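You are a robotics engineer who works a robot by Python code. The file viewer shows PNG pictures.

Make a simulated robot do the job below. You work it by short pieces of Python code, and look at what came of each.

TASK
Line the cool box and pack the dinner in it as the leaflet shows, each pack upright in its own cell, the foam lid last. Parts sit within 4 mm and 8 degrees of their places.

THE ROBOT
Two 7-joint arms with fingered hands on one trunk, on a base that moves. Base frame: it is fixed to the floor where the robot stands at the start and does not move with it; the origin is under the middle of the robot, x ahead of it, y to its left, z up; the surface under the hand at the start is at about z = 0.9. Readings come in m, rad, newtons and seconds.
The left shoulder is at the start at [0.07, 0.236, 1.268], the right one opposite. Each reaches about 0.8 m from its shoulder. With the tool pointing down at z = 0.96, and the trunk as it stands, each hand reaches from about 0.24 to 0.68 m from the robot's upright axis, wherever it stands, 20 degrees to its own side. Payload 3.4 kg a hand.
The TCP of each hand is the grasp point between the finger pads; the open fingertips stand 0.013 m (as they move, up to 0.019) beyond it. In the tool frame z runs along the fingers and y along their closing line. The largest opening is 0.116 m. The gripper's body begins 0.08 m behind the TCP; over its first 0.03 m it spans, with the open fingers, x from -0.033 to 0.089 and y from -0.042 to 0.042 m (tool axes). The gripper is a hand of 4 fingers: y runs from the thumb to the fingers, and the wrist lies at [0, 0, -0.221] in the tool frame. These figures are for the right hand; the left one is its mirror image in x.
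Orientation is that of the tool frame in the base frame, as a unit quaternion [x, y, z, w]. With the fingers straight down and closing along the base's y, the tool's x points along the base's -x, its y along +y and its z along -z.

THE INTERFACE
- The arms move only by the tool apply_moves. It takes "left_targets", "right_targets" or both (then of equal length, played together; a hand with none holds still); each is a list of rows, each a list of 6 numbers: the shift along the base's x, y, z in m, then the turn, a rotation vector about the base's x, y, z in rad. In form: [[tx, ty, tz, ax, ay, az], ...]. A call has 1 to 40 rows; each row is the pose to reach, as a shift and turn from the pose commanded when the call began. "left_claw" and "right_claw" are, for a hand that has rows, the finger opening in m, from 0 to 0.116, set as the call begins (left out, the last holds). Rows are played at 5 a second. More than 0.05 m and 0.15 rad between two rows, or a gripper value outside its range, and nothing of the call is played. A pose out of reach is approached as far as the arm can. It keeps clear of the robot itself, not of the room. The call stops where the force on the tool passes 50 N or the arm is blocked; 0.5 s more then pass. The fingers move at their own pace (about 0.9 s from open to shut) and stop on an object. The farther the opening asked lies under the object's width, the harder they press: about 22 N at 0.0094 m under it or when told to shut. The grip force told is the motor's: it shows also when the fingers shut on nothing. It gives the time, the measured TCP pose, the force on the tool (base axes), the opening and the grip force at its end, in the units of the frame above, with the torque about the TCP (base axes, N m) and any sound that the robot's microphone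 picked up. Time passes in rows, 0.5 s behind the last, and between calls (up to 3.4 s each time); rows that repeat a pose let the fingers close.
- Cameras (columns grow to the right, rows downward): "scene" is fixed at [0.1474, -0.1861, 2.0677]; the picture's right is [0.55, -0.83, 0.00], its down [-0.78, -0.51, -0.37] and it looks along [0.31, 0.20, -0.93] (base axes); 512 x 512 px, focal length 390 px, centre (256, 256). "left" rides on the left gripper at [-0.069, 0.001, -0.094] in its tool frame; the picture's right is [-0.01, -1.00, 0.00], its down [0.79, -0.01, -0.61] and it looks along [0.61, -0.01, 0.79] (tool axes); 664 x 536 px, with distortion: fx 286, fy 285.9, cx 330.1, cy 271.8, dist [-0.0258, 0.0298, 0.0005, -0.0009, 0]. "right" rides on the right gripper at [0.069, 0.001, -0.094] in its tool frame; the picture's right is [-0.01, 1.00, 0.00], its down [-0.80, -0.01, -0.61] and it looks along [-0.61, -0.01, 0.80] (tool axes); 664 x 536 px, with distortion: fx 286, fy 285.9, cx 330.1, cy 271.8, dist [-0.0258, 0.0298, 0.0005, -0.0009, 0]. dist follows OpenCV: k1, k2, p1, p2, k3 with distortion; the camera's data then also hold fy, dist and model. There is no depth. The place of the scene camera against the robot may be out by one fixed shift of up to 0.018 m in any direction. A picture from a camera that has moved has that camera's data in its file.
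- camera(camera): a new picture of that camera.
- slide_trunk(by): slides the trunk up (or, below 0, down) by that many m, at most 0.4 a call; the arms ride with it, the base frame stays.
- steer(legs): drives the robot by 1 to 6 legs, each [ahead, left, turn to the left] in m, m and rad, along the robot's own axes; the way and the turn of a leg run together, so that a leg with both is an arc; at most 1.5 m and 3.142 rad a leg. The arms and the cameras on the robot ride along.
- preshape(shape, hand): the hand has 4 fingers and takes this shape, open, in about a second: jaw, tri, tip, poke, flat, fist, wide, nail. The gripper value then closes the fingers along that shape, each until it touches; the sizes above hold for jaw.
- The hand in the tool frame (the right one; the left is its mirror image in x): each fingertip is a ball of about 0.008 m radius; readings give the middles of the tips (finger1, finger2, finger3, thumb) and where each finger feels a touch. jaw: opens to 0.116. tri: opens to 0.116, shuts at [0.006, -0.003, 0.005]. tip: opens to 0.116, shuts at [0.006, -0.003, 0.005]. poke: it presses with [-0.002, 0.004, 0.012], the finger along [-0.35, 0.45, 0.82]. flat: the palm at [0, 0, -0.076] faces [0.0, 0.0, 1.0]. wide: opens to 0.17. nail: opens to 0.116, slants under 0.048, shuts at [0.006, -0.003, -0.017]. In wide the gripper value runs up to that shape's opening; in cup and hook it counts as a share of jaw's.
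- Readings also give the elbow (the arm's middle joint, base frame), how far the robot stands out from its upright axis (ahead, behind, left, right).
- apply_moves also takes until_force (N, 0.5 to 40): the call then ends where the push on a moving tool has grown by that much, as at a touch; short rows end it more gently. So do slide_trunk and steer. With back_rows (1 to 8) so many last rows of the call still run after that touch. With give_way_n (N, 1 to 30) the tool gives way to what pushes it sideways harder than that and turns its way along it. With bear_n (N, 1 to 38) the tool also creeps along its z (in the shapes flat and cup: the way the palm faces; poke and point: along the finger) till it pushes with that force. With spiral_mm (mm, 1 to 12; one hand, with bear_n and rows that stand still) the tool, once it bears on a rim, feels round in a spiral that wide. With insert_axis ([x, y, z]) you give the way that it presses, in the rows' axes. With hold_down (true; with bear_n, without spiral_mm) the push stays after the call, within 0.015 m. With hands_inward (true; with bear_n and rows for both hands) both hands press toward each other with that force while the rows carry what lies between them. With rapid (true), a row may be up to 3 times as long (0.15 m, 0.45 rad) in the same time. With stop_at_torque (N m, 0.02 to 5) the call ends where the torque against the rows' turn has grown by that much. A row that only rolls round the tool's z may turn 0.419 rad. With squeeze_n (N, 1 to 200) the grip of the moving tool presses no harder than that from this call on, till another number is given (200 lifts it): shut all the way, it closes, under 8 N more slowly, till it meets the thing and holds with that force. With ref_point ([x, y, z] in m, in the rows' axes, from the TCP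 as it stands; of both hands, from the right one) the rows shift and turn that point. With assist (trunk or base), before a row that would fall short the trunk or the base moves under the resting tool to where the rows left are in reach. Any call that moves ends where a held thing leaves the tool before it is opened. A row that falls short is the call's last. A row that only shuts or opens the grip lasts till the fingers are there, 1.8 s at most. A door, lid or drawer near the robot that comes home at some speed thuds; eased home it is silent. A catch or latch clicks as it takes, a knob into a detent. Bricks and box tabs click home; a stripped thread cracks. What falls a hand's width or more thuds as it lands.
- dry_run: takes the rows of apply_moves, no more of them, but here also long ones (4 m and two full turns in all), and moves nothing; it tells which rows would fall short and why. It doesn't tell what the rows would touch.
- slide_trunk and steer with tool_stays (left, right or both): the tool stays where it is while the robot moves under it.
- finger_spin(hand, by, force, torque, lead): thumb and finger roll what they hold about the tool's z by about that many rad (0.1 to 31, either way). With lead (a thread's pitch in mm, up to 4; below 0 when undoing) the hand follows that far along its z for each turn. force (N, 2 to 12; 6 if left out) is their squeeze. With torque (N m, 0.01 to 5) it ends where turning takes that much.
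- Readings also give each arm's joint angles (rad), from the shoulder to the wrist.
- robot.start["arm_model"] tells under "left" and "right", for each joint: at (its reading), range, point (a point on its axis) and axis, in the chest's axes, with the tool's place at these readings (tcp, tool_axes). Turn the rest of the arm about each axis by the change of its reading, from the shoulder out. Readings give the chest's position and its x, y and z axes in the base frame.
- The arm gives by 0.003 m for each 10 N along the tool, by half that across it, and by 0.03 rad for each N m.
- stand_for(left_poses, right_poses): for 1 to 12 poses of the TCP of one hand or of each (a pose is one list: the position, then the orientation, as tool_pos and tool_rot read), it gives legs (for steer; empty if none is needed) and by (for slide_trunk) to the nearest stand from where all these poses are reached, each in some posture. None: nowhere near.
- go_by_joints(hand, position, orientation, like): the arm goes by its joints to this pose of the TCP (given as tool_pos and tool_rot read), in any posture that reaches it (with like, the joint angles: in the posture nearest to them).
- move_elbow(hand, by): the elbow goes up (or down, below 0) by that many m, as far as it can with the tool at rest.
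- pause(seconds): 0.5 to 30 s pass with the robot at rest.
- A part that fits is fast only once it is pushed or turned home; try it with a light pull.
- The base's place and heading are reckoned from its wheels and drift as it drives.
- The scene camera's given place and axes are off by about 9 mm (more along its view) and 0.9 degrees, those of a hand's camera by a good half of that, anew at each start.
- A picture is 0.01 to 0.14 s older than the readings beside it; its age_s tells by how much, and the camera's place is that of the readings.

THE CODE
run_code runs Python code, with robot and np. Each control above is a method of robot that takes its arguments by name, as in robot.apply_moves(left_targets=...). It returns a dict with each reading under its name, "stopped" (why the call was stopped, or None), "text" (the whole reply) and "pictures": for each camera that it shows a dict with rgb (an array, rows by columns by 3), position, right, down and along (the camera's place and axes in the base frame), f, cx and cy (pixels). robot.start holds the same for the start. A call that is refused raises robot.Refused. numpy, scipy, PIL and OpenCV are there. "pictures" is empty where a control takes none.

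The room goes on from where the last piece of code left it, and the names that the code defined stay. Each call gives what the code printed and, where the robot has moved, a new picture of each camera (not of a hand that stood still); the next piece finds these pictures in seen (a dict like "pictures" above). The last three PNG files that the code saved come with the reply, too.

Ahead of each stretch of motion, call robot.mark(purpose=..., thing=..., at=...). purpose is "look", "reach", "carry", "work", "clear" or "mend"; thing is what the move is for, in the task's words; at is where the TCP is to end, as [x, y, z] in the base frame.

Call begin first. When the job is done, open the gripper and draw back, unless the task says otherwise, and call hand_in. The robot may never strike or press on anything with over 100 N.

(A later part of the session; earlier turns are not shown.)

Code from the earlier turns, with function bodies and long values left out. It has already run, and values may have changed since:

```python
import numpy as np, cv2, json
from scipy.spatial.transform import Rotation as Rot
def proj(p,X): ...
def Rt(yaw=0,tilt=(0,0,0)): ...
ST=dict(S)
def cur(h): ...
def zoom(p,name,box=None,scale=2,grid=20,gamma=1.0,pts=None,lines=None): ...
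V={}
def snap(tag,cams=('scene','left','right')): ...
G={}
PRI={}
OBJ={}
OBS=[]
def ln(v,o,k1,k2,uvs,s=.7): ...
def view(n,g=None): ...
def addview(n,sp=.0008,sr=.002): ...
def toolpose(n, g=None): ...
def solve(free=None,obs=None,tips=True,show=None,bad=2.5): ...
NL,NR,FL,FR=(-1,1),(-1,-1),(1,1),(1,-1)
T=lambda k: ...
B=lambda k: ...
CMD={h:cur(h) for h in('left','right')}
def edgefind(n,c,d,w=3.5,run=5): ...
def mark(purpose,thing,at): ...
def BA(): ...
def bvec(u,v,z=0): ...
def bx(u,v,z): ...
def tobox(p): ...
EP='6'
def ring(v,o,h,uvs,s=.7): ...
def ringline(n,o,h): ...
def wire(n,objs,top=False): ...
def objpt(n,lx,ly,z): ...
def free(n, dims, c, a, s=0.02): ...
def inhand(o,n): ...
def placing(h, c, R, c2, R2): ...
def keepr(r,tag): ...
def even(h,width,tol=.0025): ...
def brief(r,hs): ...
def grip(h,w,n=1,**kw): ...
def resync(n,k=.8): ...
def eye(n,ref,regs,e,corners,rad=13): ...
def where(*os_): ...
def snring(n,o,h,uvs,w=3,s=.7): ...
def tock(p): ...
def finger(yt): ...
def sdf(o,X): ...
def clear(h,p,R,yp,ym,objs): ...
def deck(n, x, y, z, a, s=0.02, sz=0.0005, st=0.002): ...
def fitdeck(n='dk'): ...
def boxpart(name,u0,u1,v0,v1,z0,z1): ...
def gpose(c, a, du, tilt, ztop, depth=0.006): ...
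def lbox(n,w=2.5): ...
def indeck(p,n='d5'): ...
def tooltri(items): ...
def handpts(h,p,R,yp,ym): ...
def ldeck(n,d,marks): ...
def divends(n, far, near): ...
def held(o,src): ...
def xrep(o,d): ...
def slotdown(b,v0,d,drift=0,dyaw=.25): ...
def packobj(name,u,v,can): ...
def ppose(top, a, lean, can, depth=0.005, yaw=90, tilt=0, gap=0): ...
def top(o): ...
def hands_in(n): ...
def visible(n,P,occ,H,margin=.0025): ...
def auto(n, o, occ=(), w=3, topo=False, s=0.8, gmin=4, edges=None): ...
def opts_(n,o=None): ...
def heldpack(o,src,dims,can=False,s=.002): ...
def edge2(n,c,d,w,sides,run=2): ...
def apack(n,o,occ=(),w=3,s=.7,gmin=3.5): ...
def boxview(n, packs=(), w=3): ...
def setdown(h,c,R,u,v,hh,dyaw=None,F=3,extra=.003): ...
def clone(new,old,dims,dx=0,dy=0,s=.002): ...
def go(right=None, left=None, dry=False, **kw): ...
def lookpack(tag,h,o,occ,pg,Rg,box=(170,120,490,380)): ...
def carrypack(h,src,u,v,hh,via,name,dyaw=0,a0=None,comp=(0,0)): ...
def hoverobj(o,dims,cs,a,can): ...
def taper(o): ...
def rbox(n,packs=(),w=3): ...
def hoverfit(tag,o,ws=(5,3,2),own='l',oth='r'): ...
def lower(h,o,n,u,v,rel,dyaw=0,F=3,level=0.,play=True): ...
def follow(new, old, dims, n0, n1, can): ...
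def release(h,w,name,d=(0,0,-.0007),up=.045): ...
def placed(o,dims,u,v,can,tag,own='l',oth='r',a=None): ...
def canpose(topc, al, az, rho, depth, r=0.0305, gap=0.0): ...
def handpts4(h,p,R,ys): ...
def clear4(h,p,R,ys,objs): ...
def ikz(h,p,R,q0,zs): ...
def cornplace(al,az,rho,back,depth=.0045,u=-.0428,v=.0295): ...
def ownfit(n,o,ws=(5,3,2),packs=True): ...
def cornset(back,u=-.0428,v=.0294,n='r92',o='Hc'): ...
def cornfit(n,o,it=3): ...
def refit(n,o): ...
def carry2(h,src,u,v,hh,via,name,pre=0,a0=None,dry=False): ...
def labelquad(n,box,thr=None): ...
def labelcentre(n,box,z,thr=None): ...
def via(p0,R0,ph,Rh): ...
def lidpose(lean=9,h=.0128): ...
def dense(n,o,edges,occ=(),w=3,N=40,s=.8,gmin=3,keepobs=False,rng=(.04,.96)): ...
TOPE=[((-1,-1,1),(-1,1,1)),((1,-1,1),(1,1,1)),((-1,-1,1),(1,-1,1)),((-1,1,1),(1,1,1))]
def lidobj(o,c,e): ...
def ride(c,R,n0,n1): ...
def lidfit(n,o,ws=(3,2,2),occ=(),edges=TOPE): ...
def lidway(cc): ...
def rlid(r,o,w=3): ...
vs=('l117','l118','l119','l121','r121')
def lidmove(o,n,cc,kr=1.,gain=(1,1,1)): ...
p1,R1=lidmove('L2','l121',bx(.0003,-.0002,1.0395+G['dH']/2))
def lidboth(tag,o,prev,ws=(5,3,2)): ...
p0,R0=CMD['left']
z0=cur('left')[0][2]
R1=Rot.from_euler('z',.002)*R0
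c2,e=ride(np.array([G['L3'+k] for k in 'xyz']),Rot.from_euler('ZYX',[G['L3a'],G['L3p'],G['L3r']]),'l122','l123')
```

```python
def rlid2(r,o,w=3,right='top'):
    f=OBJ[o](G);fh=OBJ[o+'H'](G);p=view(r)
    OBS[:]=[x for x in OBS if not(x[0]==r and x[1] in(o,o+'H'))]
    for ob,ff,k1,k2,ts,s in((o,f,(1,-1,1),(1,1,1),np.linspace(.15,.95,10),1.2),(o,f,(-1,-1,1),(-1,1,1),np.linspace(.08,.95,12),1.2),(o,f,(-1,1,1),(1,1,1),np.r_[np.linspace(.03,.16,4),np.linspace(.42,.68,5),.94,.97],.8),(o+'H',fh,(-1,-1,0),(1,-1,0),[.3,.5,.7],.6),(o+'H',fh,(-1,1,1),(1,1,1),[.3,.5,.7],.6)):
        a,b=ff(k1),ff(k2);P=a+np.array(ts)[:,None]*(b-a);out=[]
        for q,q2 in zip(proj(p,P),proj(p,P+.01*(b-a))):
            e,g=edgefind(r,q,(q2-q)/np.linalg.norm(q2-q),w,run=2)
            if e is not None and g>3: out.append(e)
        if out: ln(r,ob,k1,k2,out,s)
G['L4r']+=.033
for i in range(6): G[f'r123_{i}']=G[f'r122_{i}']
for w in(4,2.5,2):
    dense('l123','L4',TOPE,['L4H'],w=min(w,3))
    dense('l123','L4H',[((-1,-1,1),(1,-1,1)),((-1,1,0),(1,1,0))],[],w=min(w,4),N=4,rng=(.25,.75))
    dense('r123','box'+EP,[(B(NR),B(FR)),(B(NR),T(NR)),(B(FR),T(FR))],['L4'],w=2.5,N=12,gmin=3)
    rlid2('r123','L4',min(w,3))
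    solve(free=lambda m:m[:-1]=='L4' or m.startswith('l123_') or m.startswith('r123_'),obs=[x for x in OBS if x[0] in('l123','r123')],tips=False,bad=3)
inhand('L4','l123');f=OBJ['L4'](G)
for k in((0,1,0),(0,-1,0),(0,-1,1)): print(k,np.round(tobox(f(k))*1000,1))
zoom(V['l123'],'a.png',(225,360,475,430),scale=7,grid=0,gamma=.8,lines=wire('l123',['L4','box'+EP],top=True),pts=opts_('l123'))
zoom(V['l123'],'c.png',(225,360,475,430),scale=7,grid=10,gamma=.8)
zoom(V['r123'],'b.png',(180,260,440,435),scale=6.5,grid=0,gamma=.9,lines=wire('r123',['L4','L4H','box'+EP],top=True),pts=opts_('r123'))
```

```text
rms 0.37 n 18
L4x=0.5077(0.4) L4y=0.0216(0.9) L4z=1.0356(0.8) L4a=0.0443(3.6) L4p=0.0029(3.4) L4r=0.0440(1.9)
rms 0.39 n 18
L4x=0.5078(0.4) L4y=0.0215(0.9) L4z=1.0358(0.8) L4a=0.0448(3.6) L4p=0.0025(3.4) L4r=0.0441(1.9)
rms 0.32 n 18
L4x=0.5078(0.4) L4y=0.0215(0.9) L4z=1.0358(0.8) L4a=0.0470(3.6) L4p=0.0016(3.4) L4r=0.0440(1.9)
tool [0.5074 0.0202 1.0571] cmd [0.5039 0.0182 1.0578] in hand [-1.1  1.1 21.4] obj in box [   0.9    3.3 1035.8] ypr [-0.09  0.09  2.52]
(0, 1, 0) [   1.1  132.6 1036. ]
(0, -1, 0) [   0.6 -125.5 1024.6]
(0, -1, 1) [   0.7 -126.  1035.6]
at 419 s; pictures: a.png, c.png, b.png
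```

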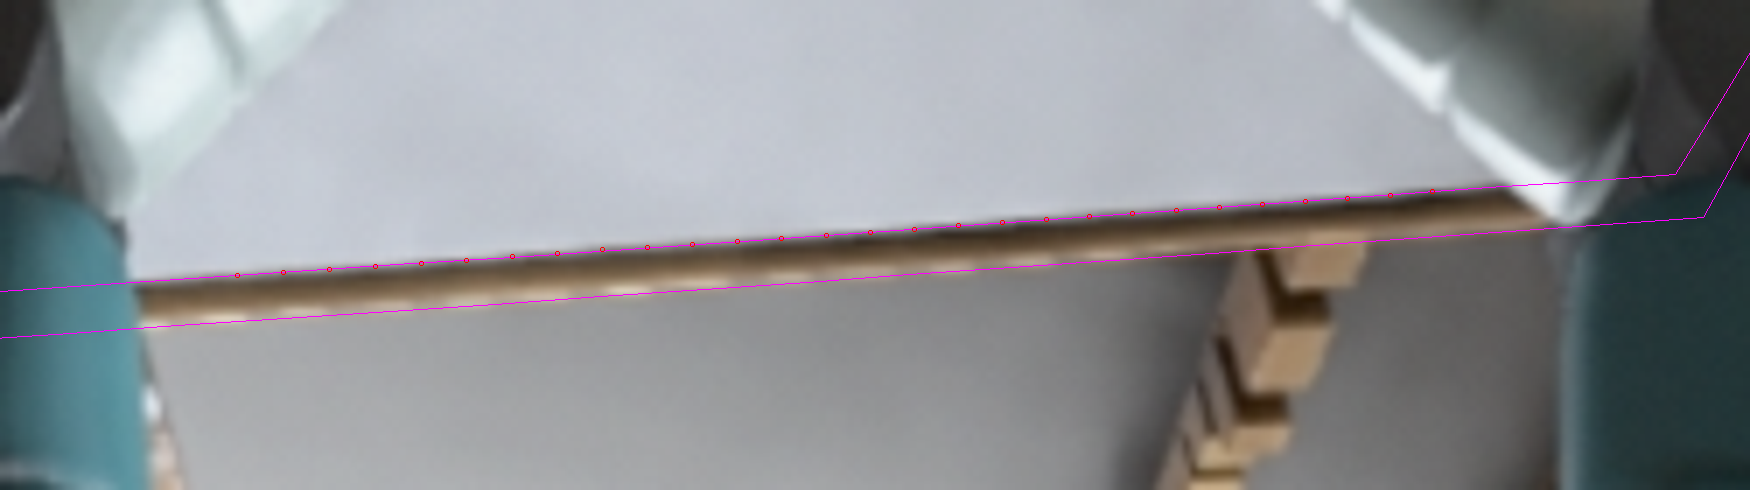

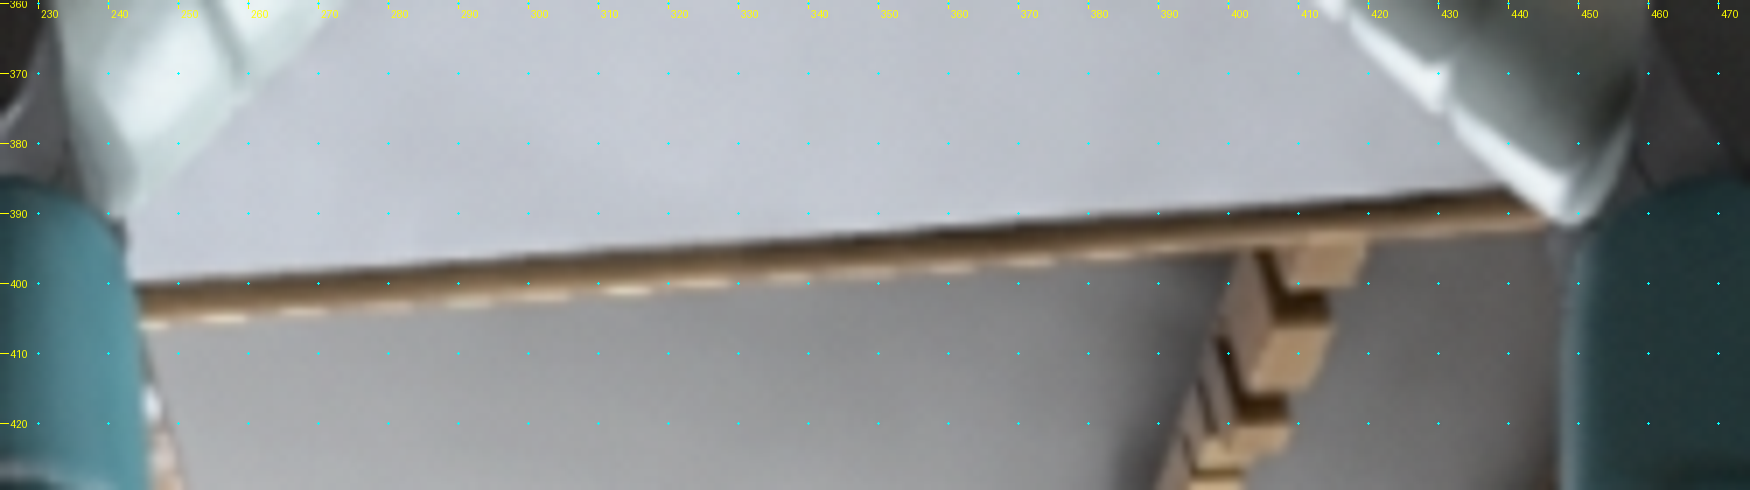

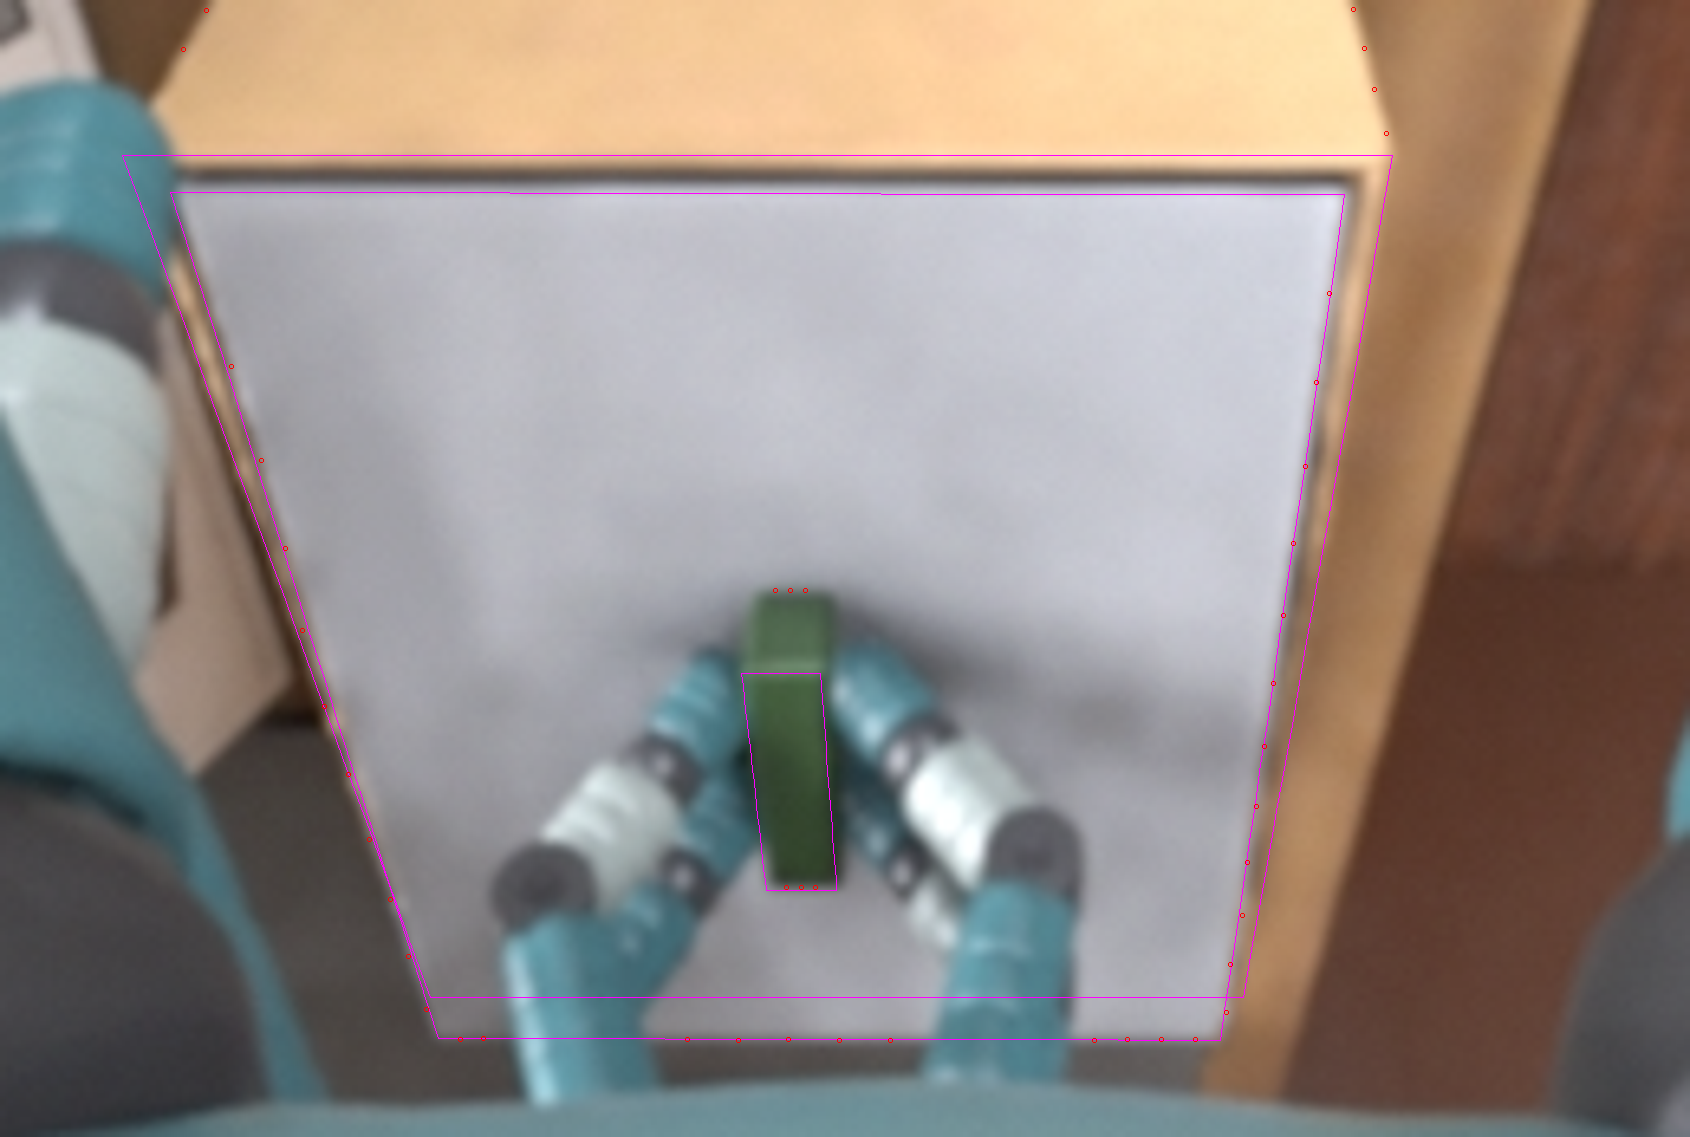

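```python
p0,R0=CMD['left'];mark('mend','foam lid',p0+bvec(-.0004,-.003,-.006))
sh=bvec(-.0004,-.0027,0)
go(left=[(p0+.2*sh+[0,0,.002],R0,.015),(p0+sh+[0,0,.002],R0,.01)],sm=0,hold=1)
snap('124');addview('l124',.0013);addview('r124',.0013)
def lidstep(tag,prev,o,po,dr=0):
    for i in range(6): G[f'r{tag}_{i}']=G[f'r{prev}_{i}'];G[f'l{tag}_{i}']=G[f'l{prev}_{i}']
    c2,e=ride(np.array([G[po+k] for k in 'xyz']),Rot.from_euler('ZYX',[G[po+'a'],G[po+'p'],G[po+'r']]),'l'+prev,'l'+tag);lidobj(o,c2,e);G[o+'r']+=dr
    l,r='l'+tag,'r'+tag
    for w in(5,2.5,2):
        dense(l,o,TOPE,[o+'H'],w=min(w,4))
        dense(l,o+'H',[((-1,-1,1),(1,-1,1)),((-1,1,0),(1,1,0))],[],w=min(w,4),N=4,rng=(.25,.75))
        dense(r,'box'+EP,[(B(NR),B(FR)),(B(NR),T(NR)),(B(FR),T(FR))],[o],w=2.5,N=12,gmin=3)
        rlid2(r,o,min(w,3))
        solve(free=lambda m:m[:-1]==o or m.startswith(l+'_') or m.startswith(r+'_'),obs=[x for x in OBS if x[0] in(l,r)],tips=False,bad=3)
    inhand(o,l);f=OBJ[o](G)
    for k in((0,1,0),(0,-1,0),(0,-1,1)): print(k,np.round(tobox(f(k))*1000,1))
    zoom(V[l],'a.png',(225,360,475,430),scale=7,grid=0,gamma=.8,lines=wire(l,[o,'box'+EP],top=True),pts=opts_(l))
    zoom(V[r],'b.png',(180,260,440,435),scale=6.5,grid=0,gamma=.9,lines=wire(r,[o,o+'H','box'+EP],top=True),pts=opts_(r))
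print(ST['left_moment'])
lidstep('124','123','L5','L4',dr=-.012)
```

```text
t=419.6 stopped=None
 l pos [0.5071 0.0162 1.0578] ypr [92.8 -0.3 -4.3] F [0.2, 0.6, -0.5] open 0.0135 grip 13.8 touch [[-0.0188, 0.0078, 0.0045], [0.0196, 0.0084, 0.0056], [0.0189, -0.008, 0.0037], [-0.0186, -0.0085, 0.0028]]
  l meas-cmd mm [ 3.5  0.7 -2. ] deg [ 0.31 -0.14 -0.08]
[-0.04, 0.02, 0.01]
rms 0.46 n 18
L5x=0.5078(0.5) L5y=0.0177(0.9) L5z=1.0381(0.8) L5a=0.0462(3.9) L5p=0.0005(4.9) L5r=0.0055(2.3)
rms 0.31 n 18
L5x=0.5079(0.4) L5y=0.0175(0.9) L5z=1.0377(0.8) L5a=0.0468(3.5) L5p=0.0026(3.3) L5r=0.0035(1.9)
rms 0.31 n 18
L5x=0.5079(0.4) L5y=0.0176(0.9) L5z=1.0377(0.8) L5a=0.0467(3.5) L5p=0.0026(3.3) L5r=0.0035(1.9)
tool [0.5075 0.017  1.0593] cmd [0.5036 0.0155 1.0598] in hand [-0.5  1.2 21.6] obj in box [   0.8   -0.6 1037.7] ypr [-0.11  0.15  0.2 ]
(0, 1, 0) [   1.   128.6 1032.7]
(0, -1, 0) [   0.5 -129.7 1031.8]
(0, -1, 1) [   0.5 -129.8 1042.7]
at 420 s; pictures: scene, a.png, b.png
```

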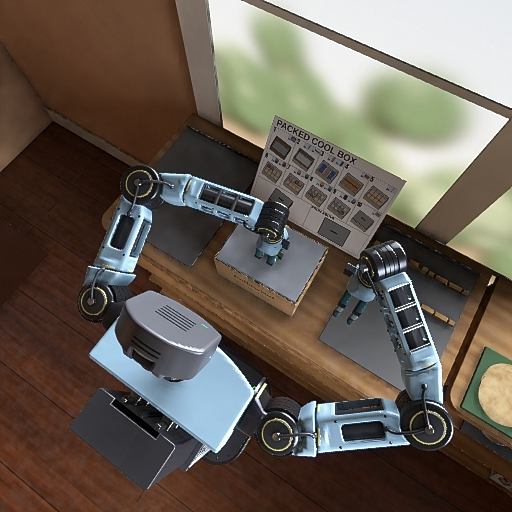

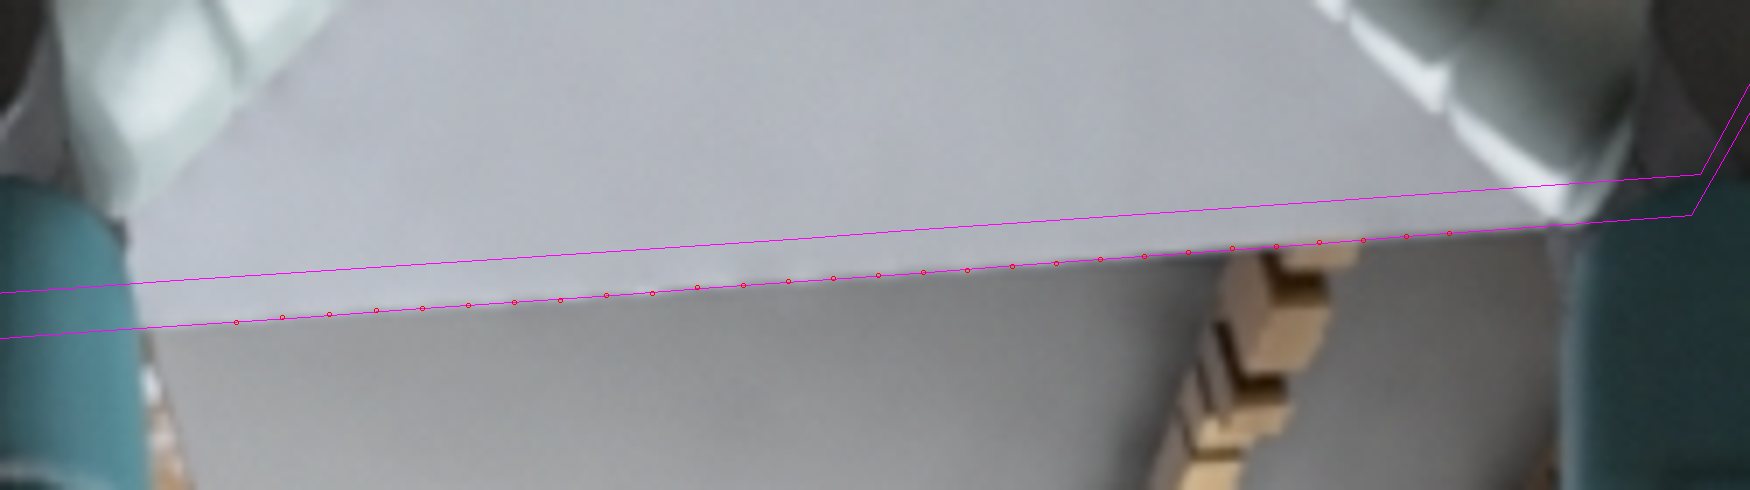

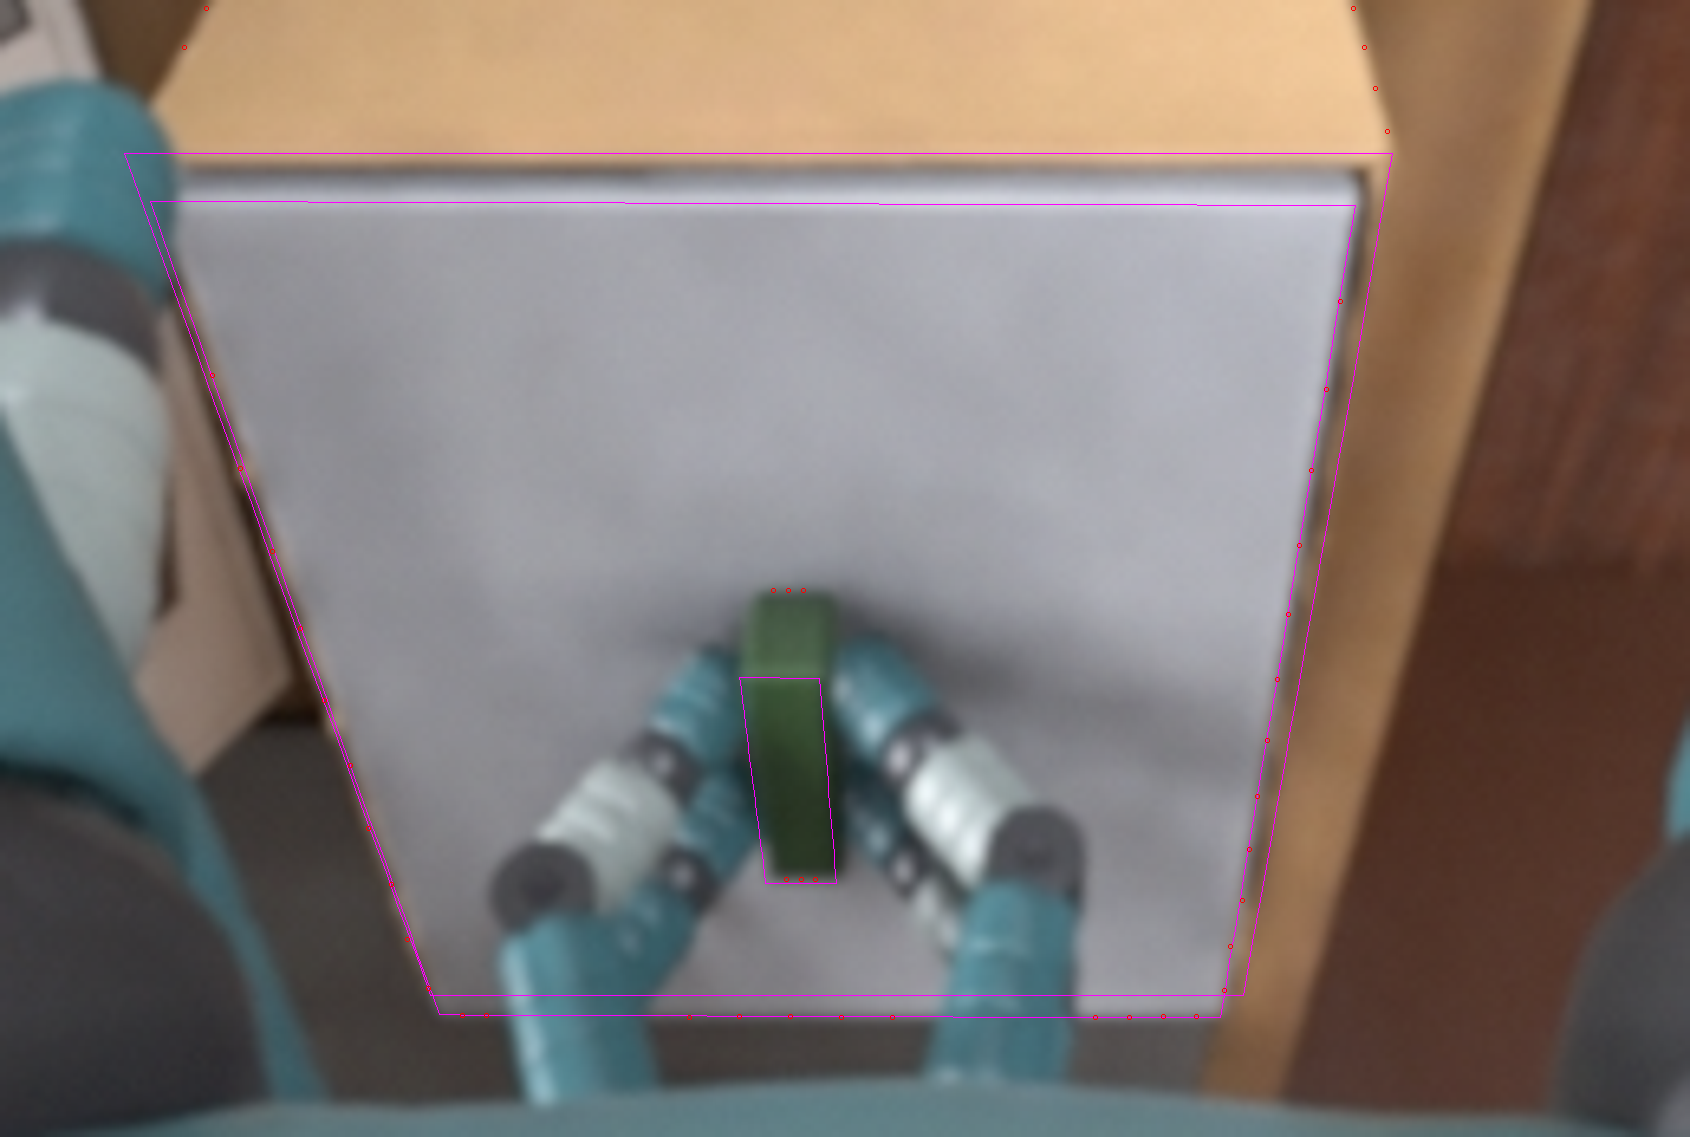

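```python
p0,R0=CMD['left'];z0=cur('left')[0][2]
mark('carry','foam lid',p0-[0,0,.0077])
r=go(left=[(p0+[0,0,-.0125],R0,.012)],sm=.2,until_force=4)
print('went down',round((z0-cur('left')[0][2])*1000,1),'expected 7.7',ST['left_moment'])
snap('125');addview('l125',.0013);addview('r125',.0013)
lidstep('125','124','L6','L5')
zoom(V['s125'],'c.png',(205,200,340,325),scale=9,grid=0,gamma=.9)
```

```text
t=421.6 stopped=stopped in row 7 (left hand): the force on the tool changed by as much as was asked; the commanded pose now lies on the row's line, as far along as the tool got
 l pos [0.5068 0.0149 1.0503] ypr [92.7 -0.1 -4.2] F [-0.4, 0.1, -0.2] open 0.0135 grip 13.9 touch [[-0.019, 0.0085, 0.0051], [0.0192, 0.0082, 0.0039], [0.0193, -0.0079, 0.0037], [-0.0175, -0.0082, 0.0027]]
  l meas-cmd mm [ 3.2 -0.6  0. ] deg [ 0.07 -0.06 -0.25]
went down 7.5 expected 7.7 [0.0, -0.02, 0.0]
rms 0.35 n 18
L6x=0.5088(0.4) L6y=0.0176(0.9) L6z=1.0280(0.8) L6a=0.0462(3.5) L6p=0.0011(3.3) L6r=-0.0002(1.9)
rms 0.34 n 18
L6x=0.5087(0.4) L6y=0.0178(0.9) L6z=1.0280(0.8) L6a=0.0471(3.5) L6p=0.0011(3.3) L6r=-0.0002(1.9)
rms 0.26 n 18
L6x=0.5086(0.4) L6y=0.0181(0.9) L6z=1.0278(0.8) L6a=0.0478(3.5) L6p=0.0011(3.3) L6r=-0.0001(1.9)
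tool [0.5078 0.0174 1.0491] cmd [0.5036 0.0155 1.0503] in hand [-0.6  0.8 21.3] obj in box [   1.5   -0.1 1027.8] ypr [-0.05  0.06 -0.  ]
(0, 1, 0) [   1.6  129.1 1022.3]
(0, -1, 0) [   1.4 -129.3 1022.4]
(0, -1, 1) [   1.4 -129.3 1033.3]
at 422 s; pictures: scene, left, a.png, b.png, c.png
```

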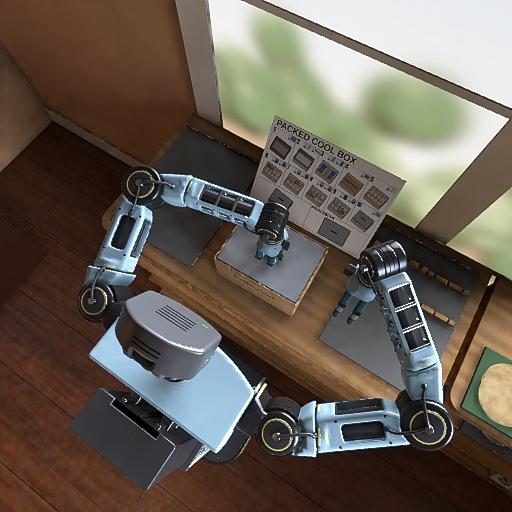

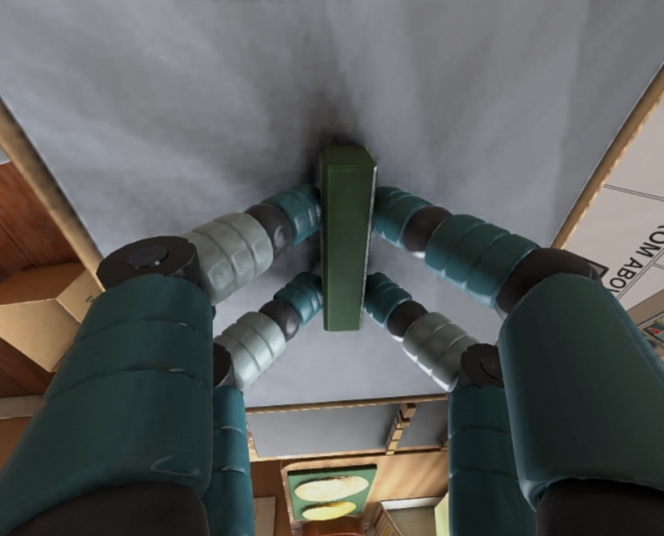

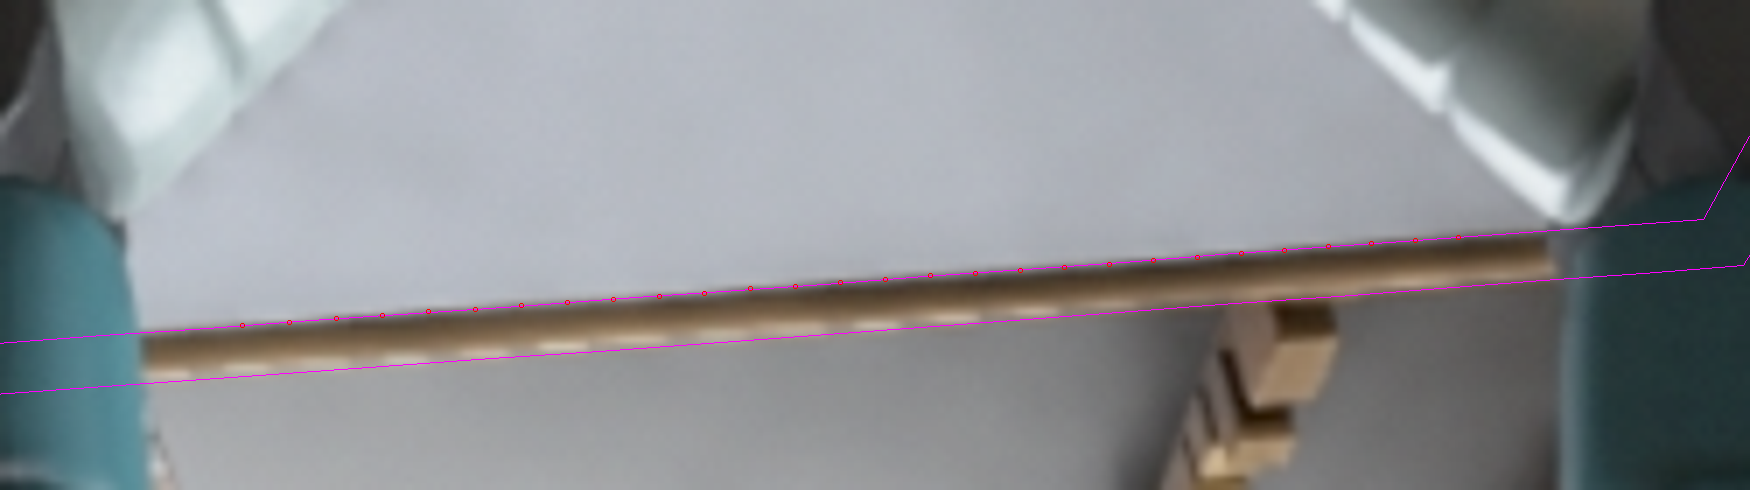

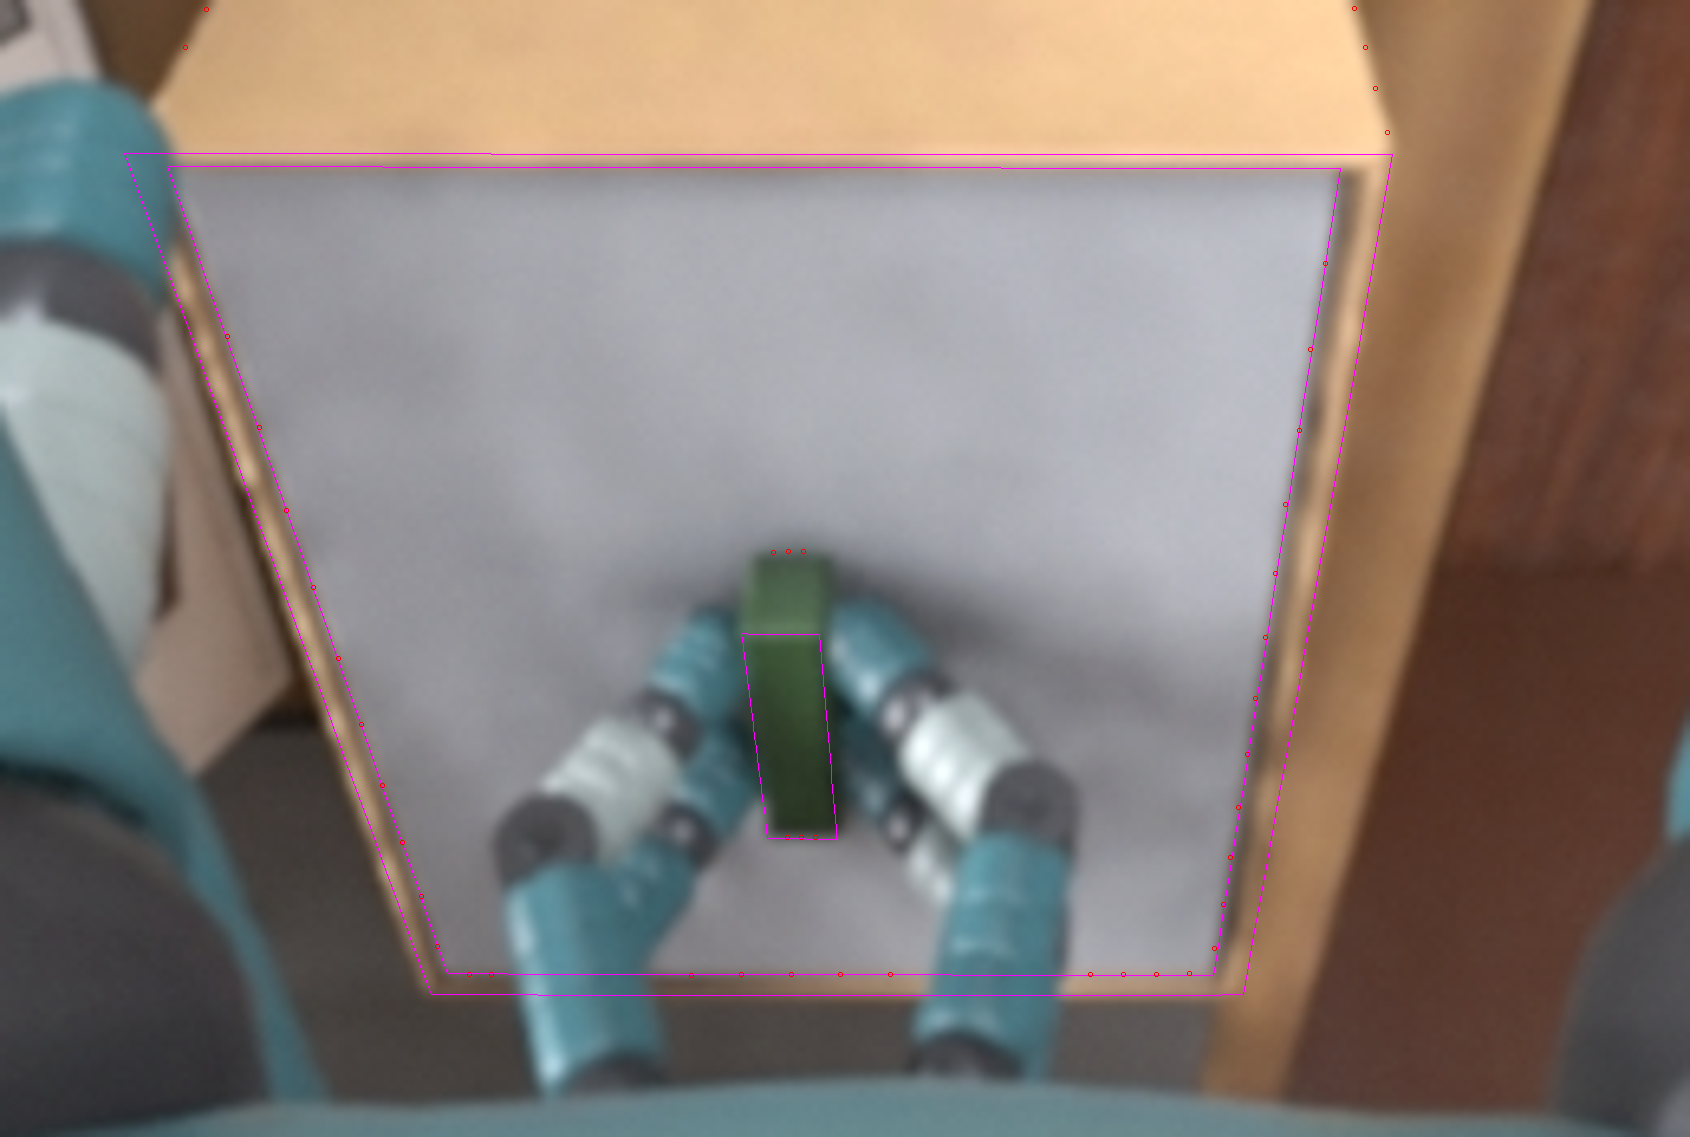

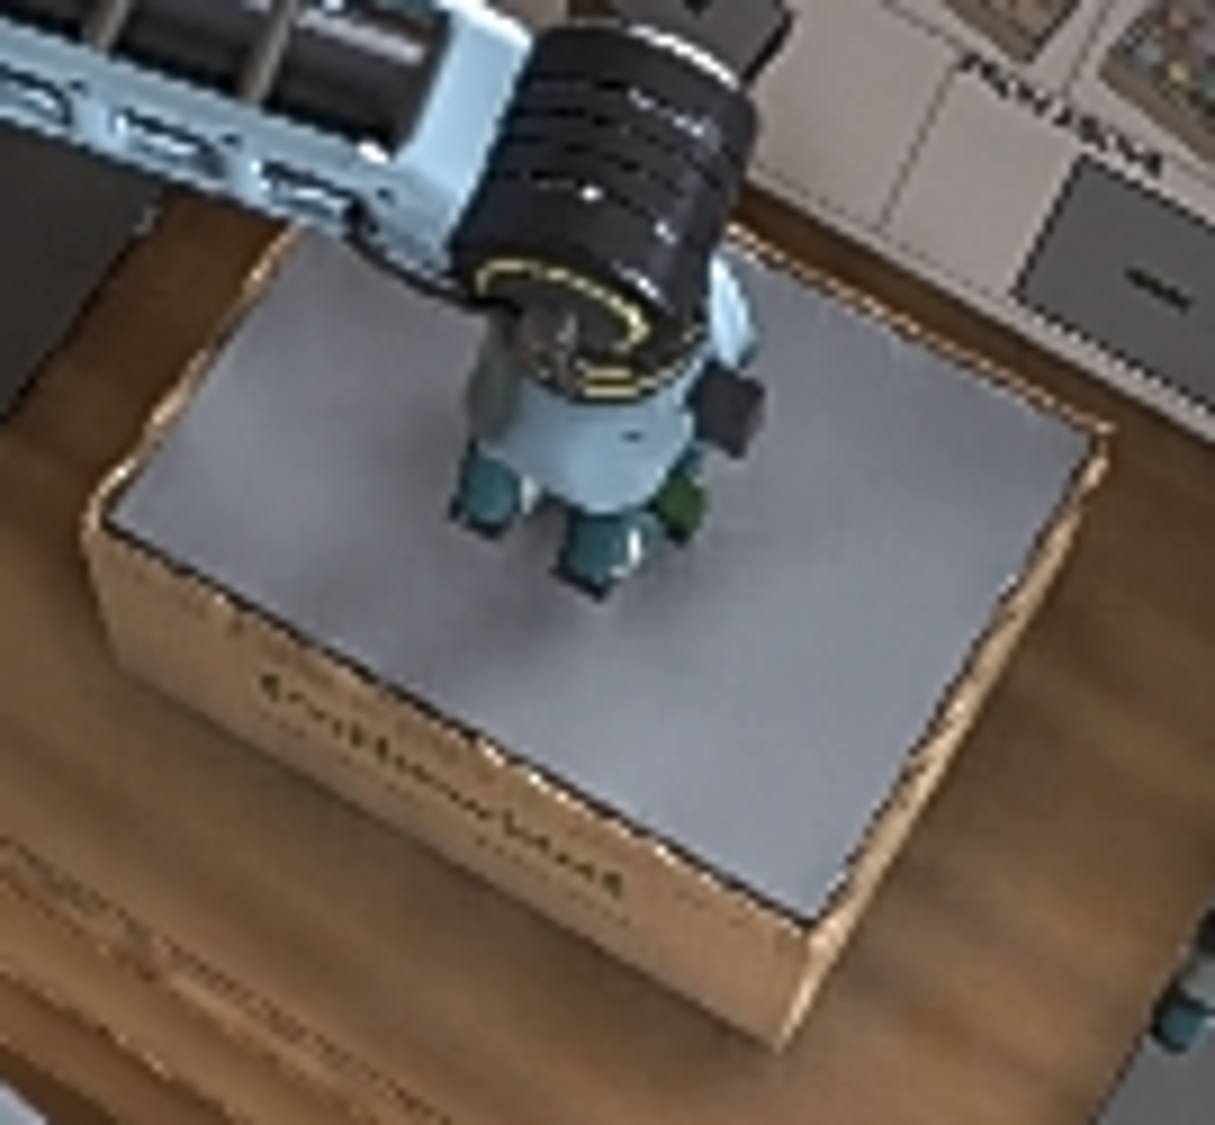

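```python
p0,R0=CMD['left'];pe=np.array([0.47,0.25,1.15]);Re=Rt(92.75)
mark('clear','foam lid',pe)
go(left=[(p0+[0,0,.0005],R0,.01)],lc=.032,sm=0,hold=2)
assert ST['left_opening']>.028 and ST['left_grip_force']<2
p0,R0=CMD['left']
go(left=[(p0+[0,0,.02],R0,.06),(p0+[0,.005,.055],R0,.12),(pe,Re,.2)],lc=.09,squeeze_n=200)
snap('126');addview('l126',.0013);addview('r126',.0013)
zoom(V['s126'],'c.png',(90,90,500,420),scale=4,grid=0,gamma=.9)
zoom(V['r126'],'b.png',(180,200,440,435),scale=5.5,grid=0,gamma=.9,lines=wire('r126',['L6','L6H','box'+EP],top=True))
zoom(V['l126'],'a.png',(170,150,520,435),scale=4.5,grid=0,gamma=.9,lines=wire('l126',['L6','L6H','box'+EP],top=True))
```

```text
t=423.0 stopped=None
 l pos [0.5059 0.0153 1.0503] ypr [92.8 -0.1 -4.2] F [0.0, 0.06, -0.07] open 0.0339 grip 0.0 touch None
  l meas-cmd mm [ 2.3 -0.2 -0.5] deg [ 0.07 -0.06 -0.09]
t=426.5 stopped=None
 l pos [0.4715 0.2512 1.1502] ypr [92.6  0.2  0. ] F [-1.3, 0.0, 0.7] open 0.0883 grip 0.1 touch None
  l meas-cmd mm [1.5 1.2 0.2] deg [-0.16 -0.   -0.16]
at 427 s; pictures: scene, left, c.png, b.png, a.png
```

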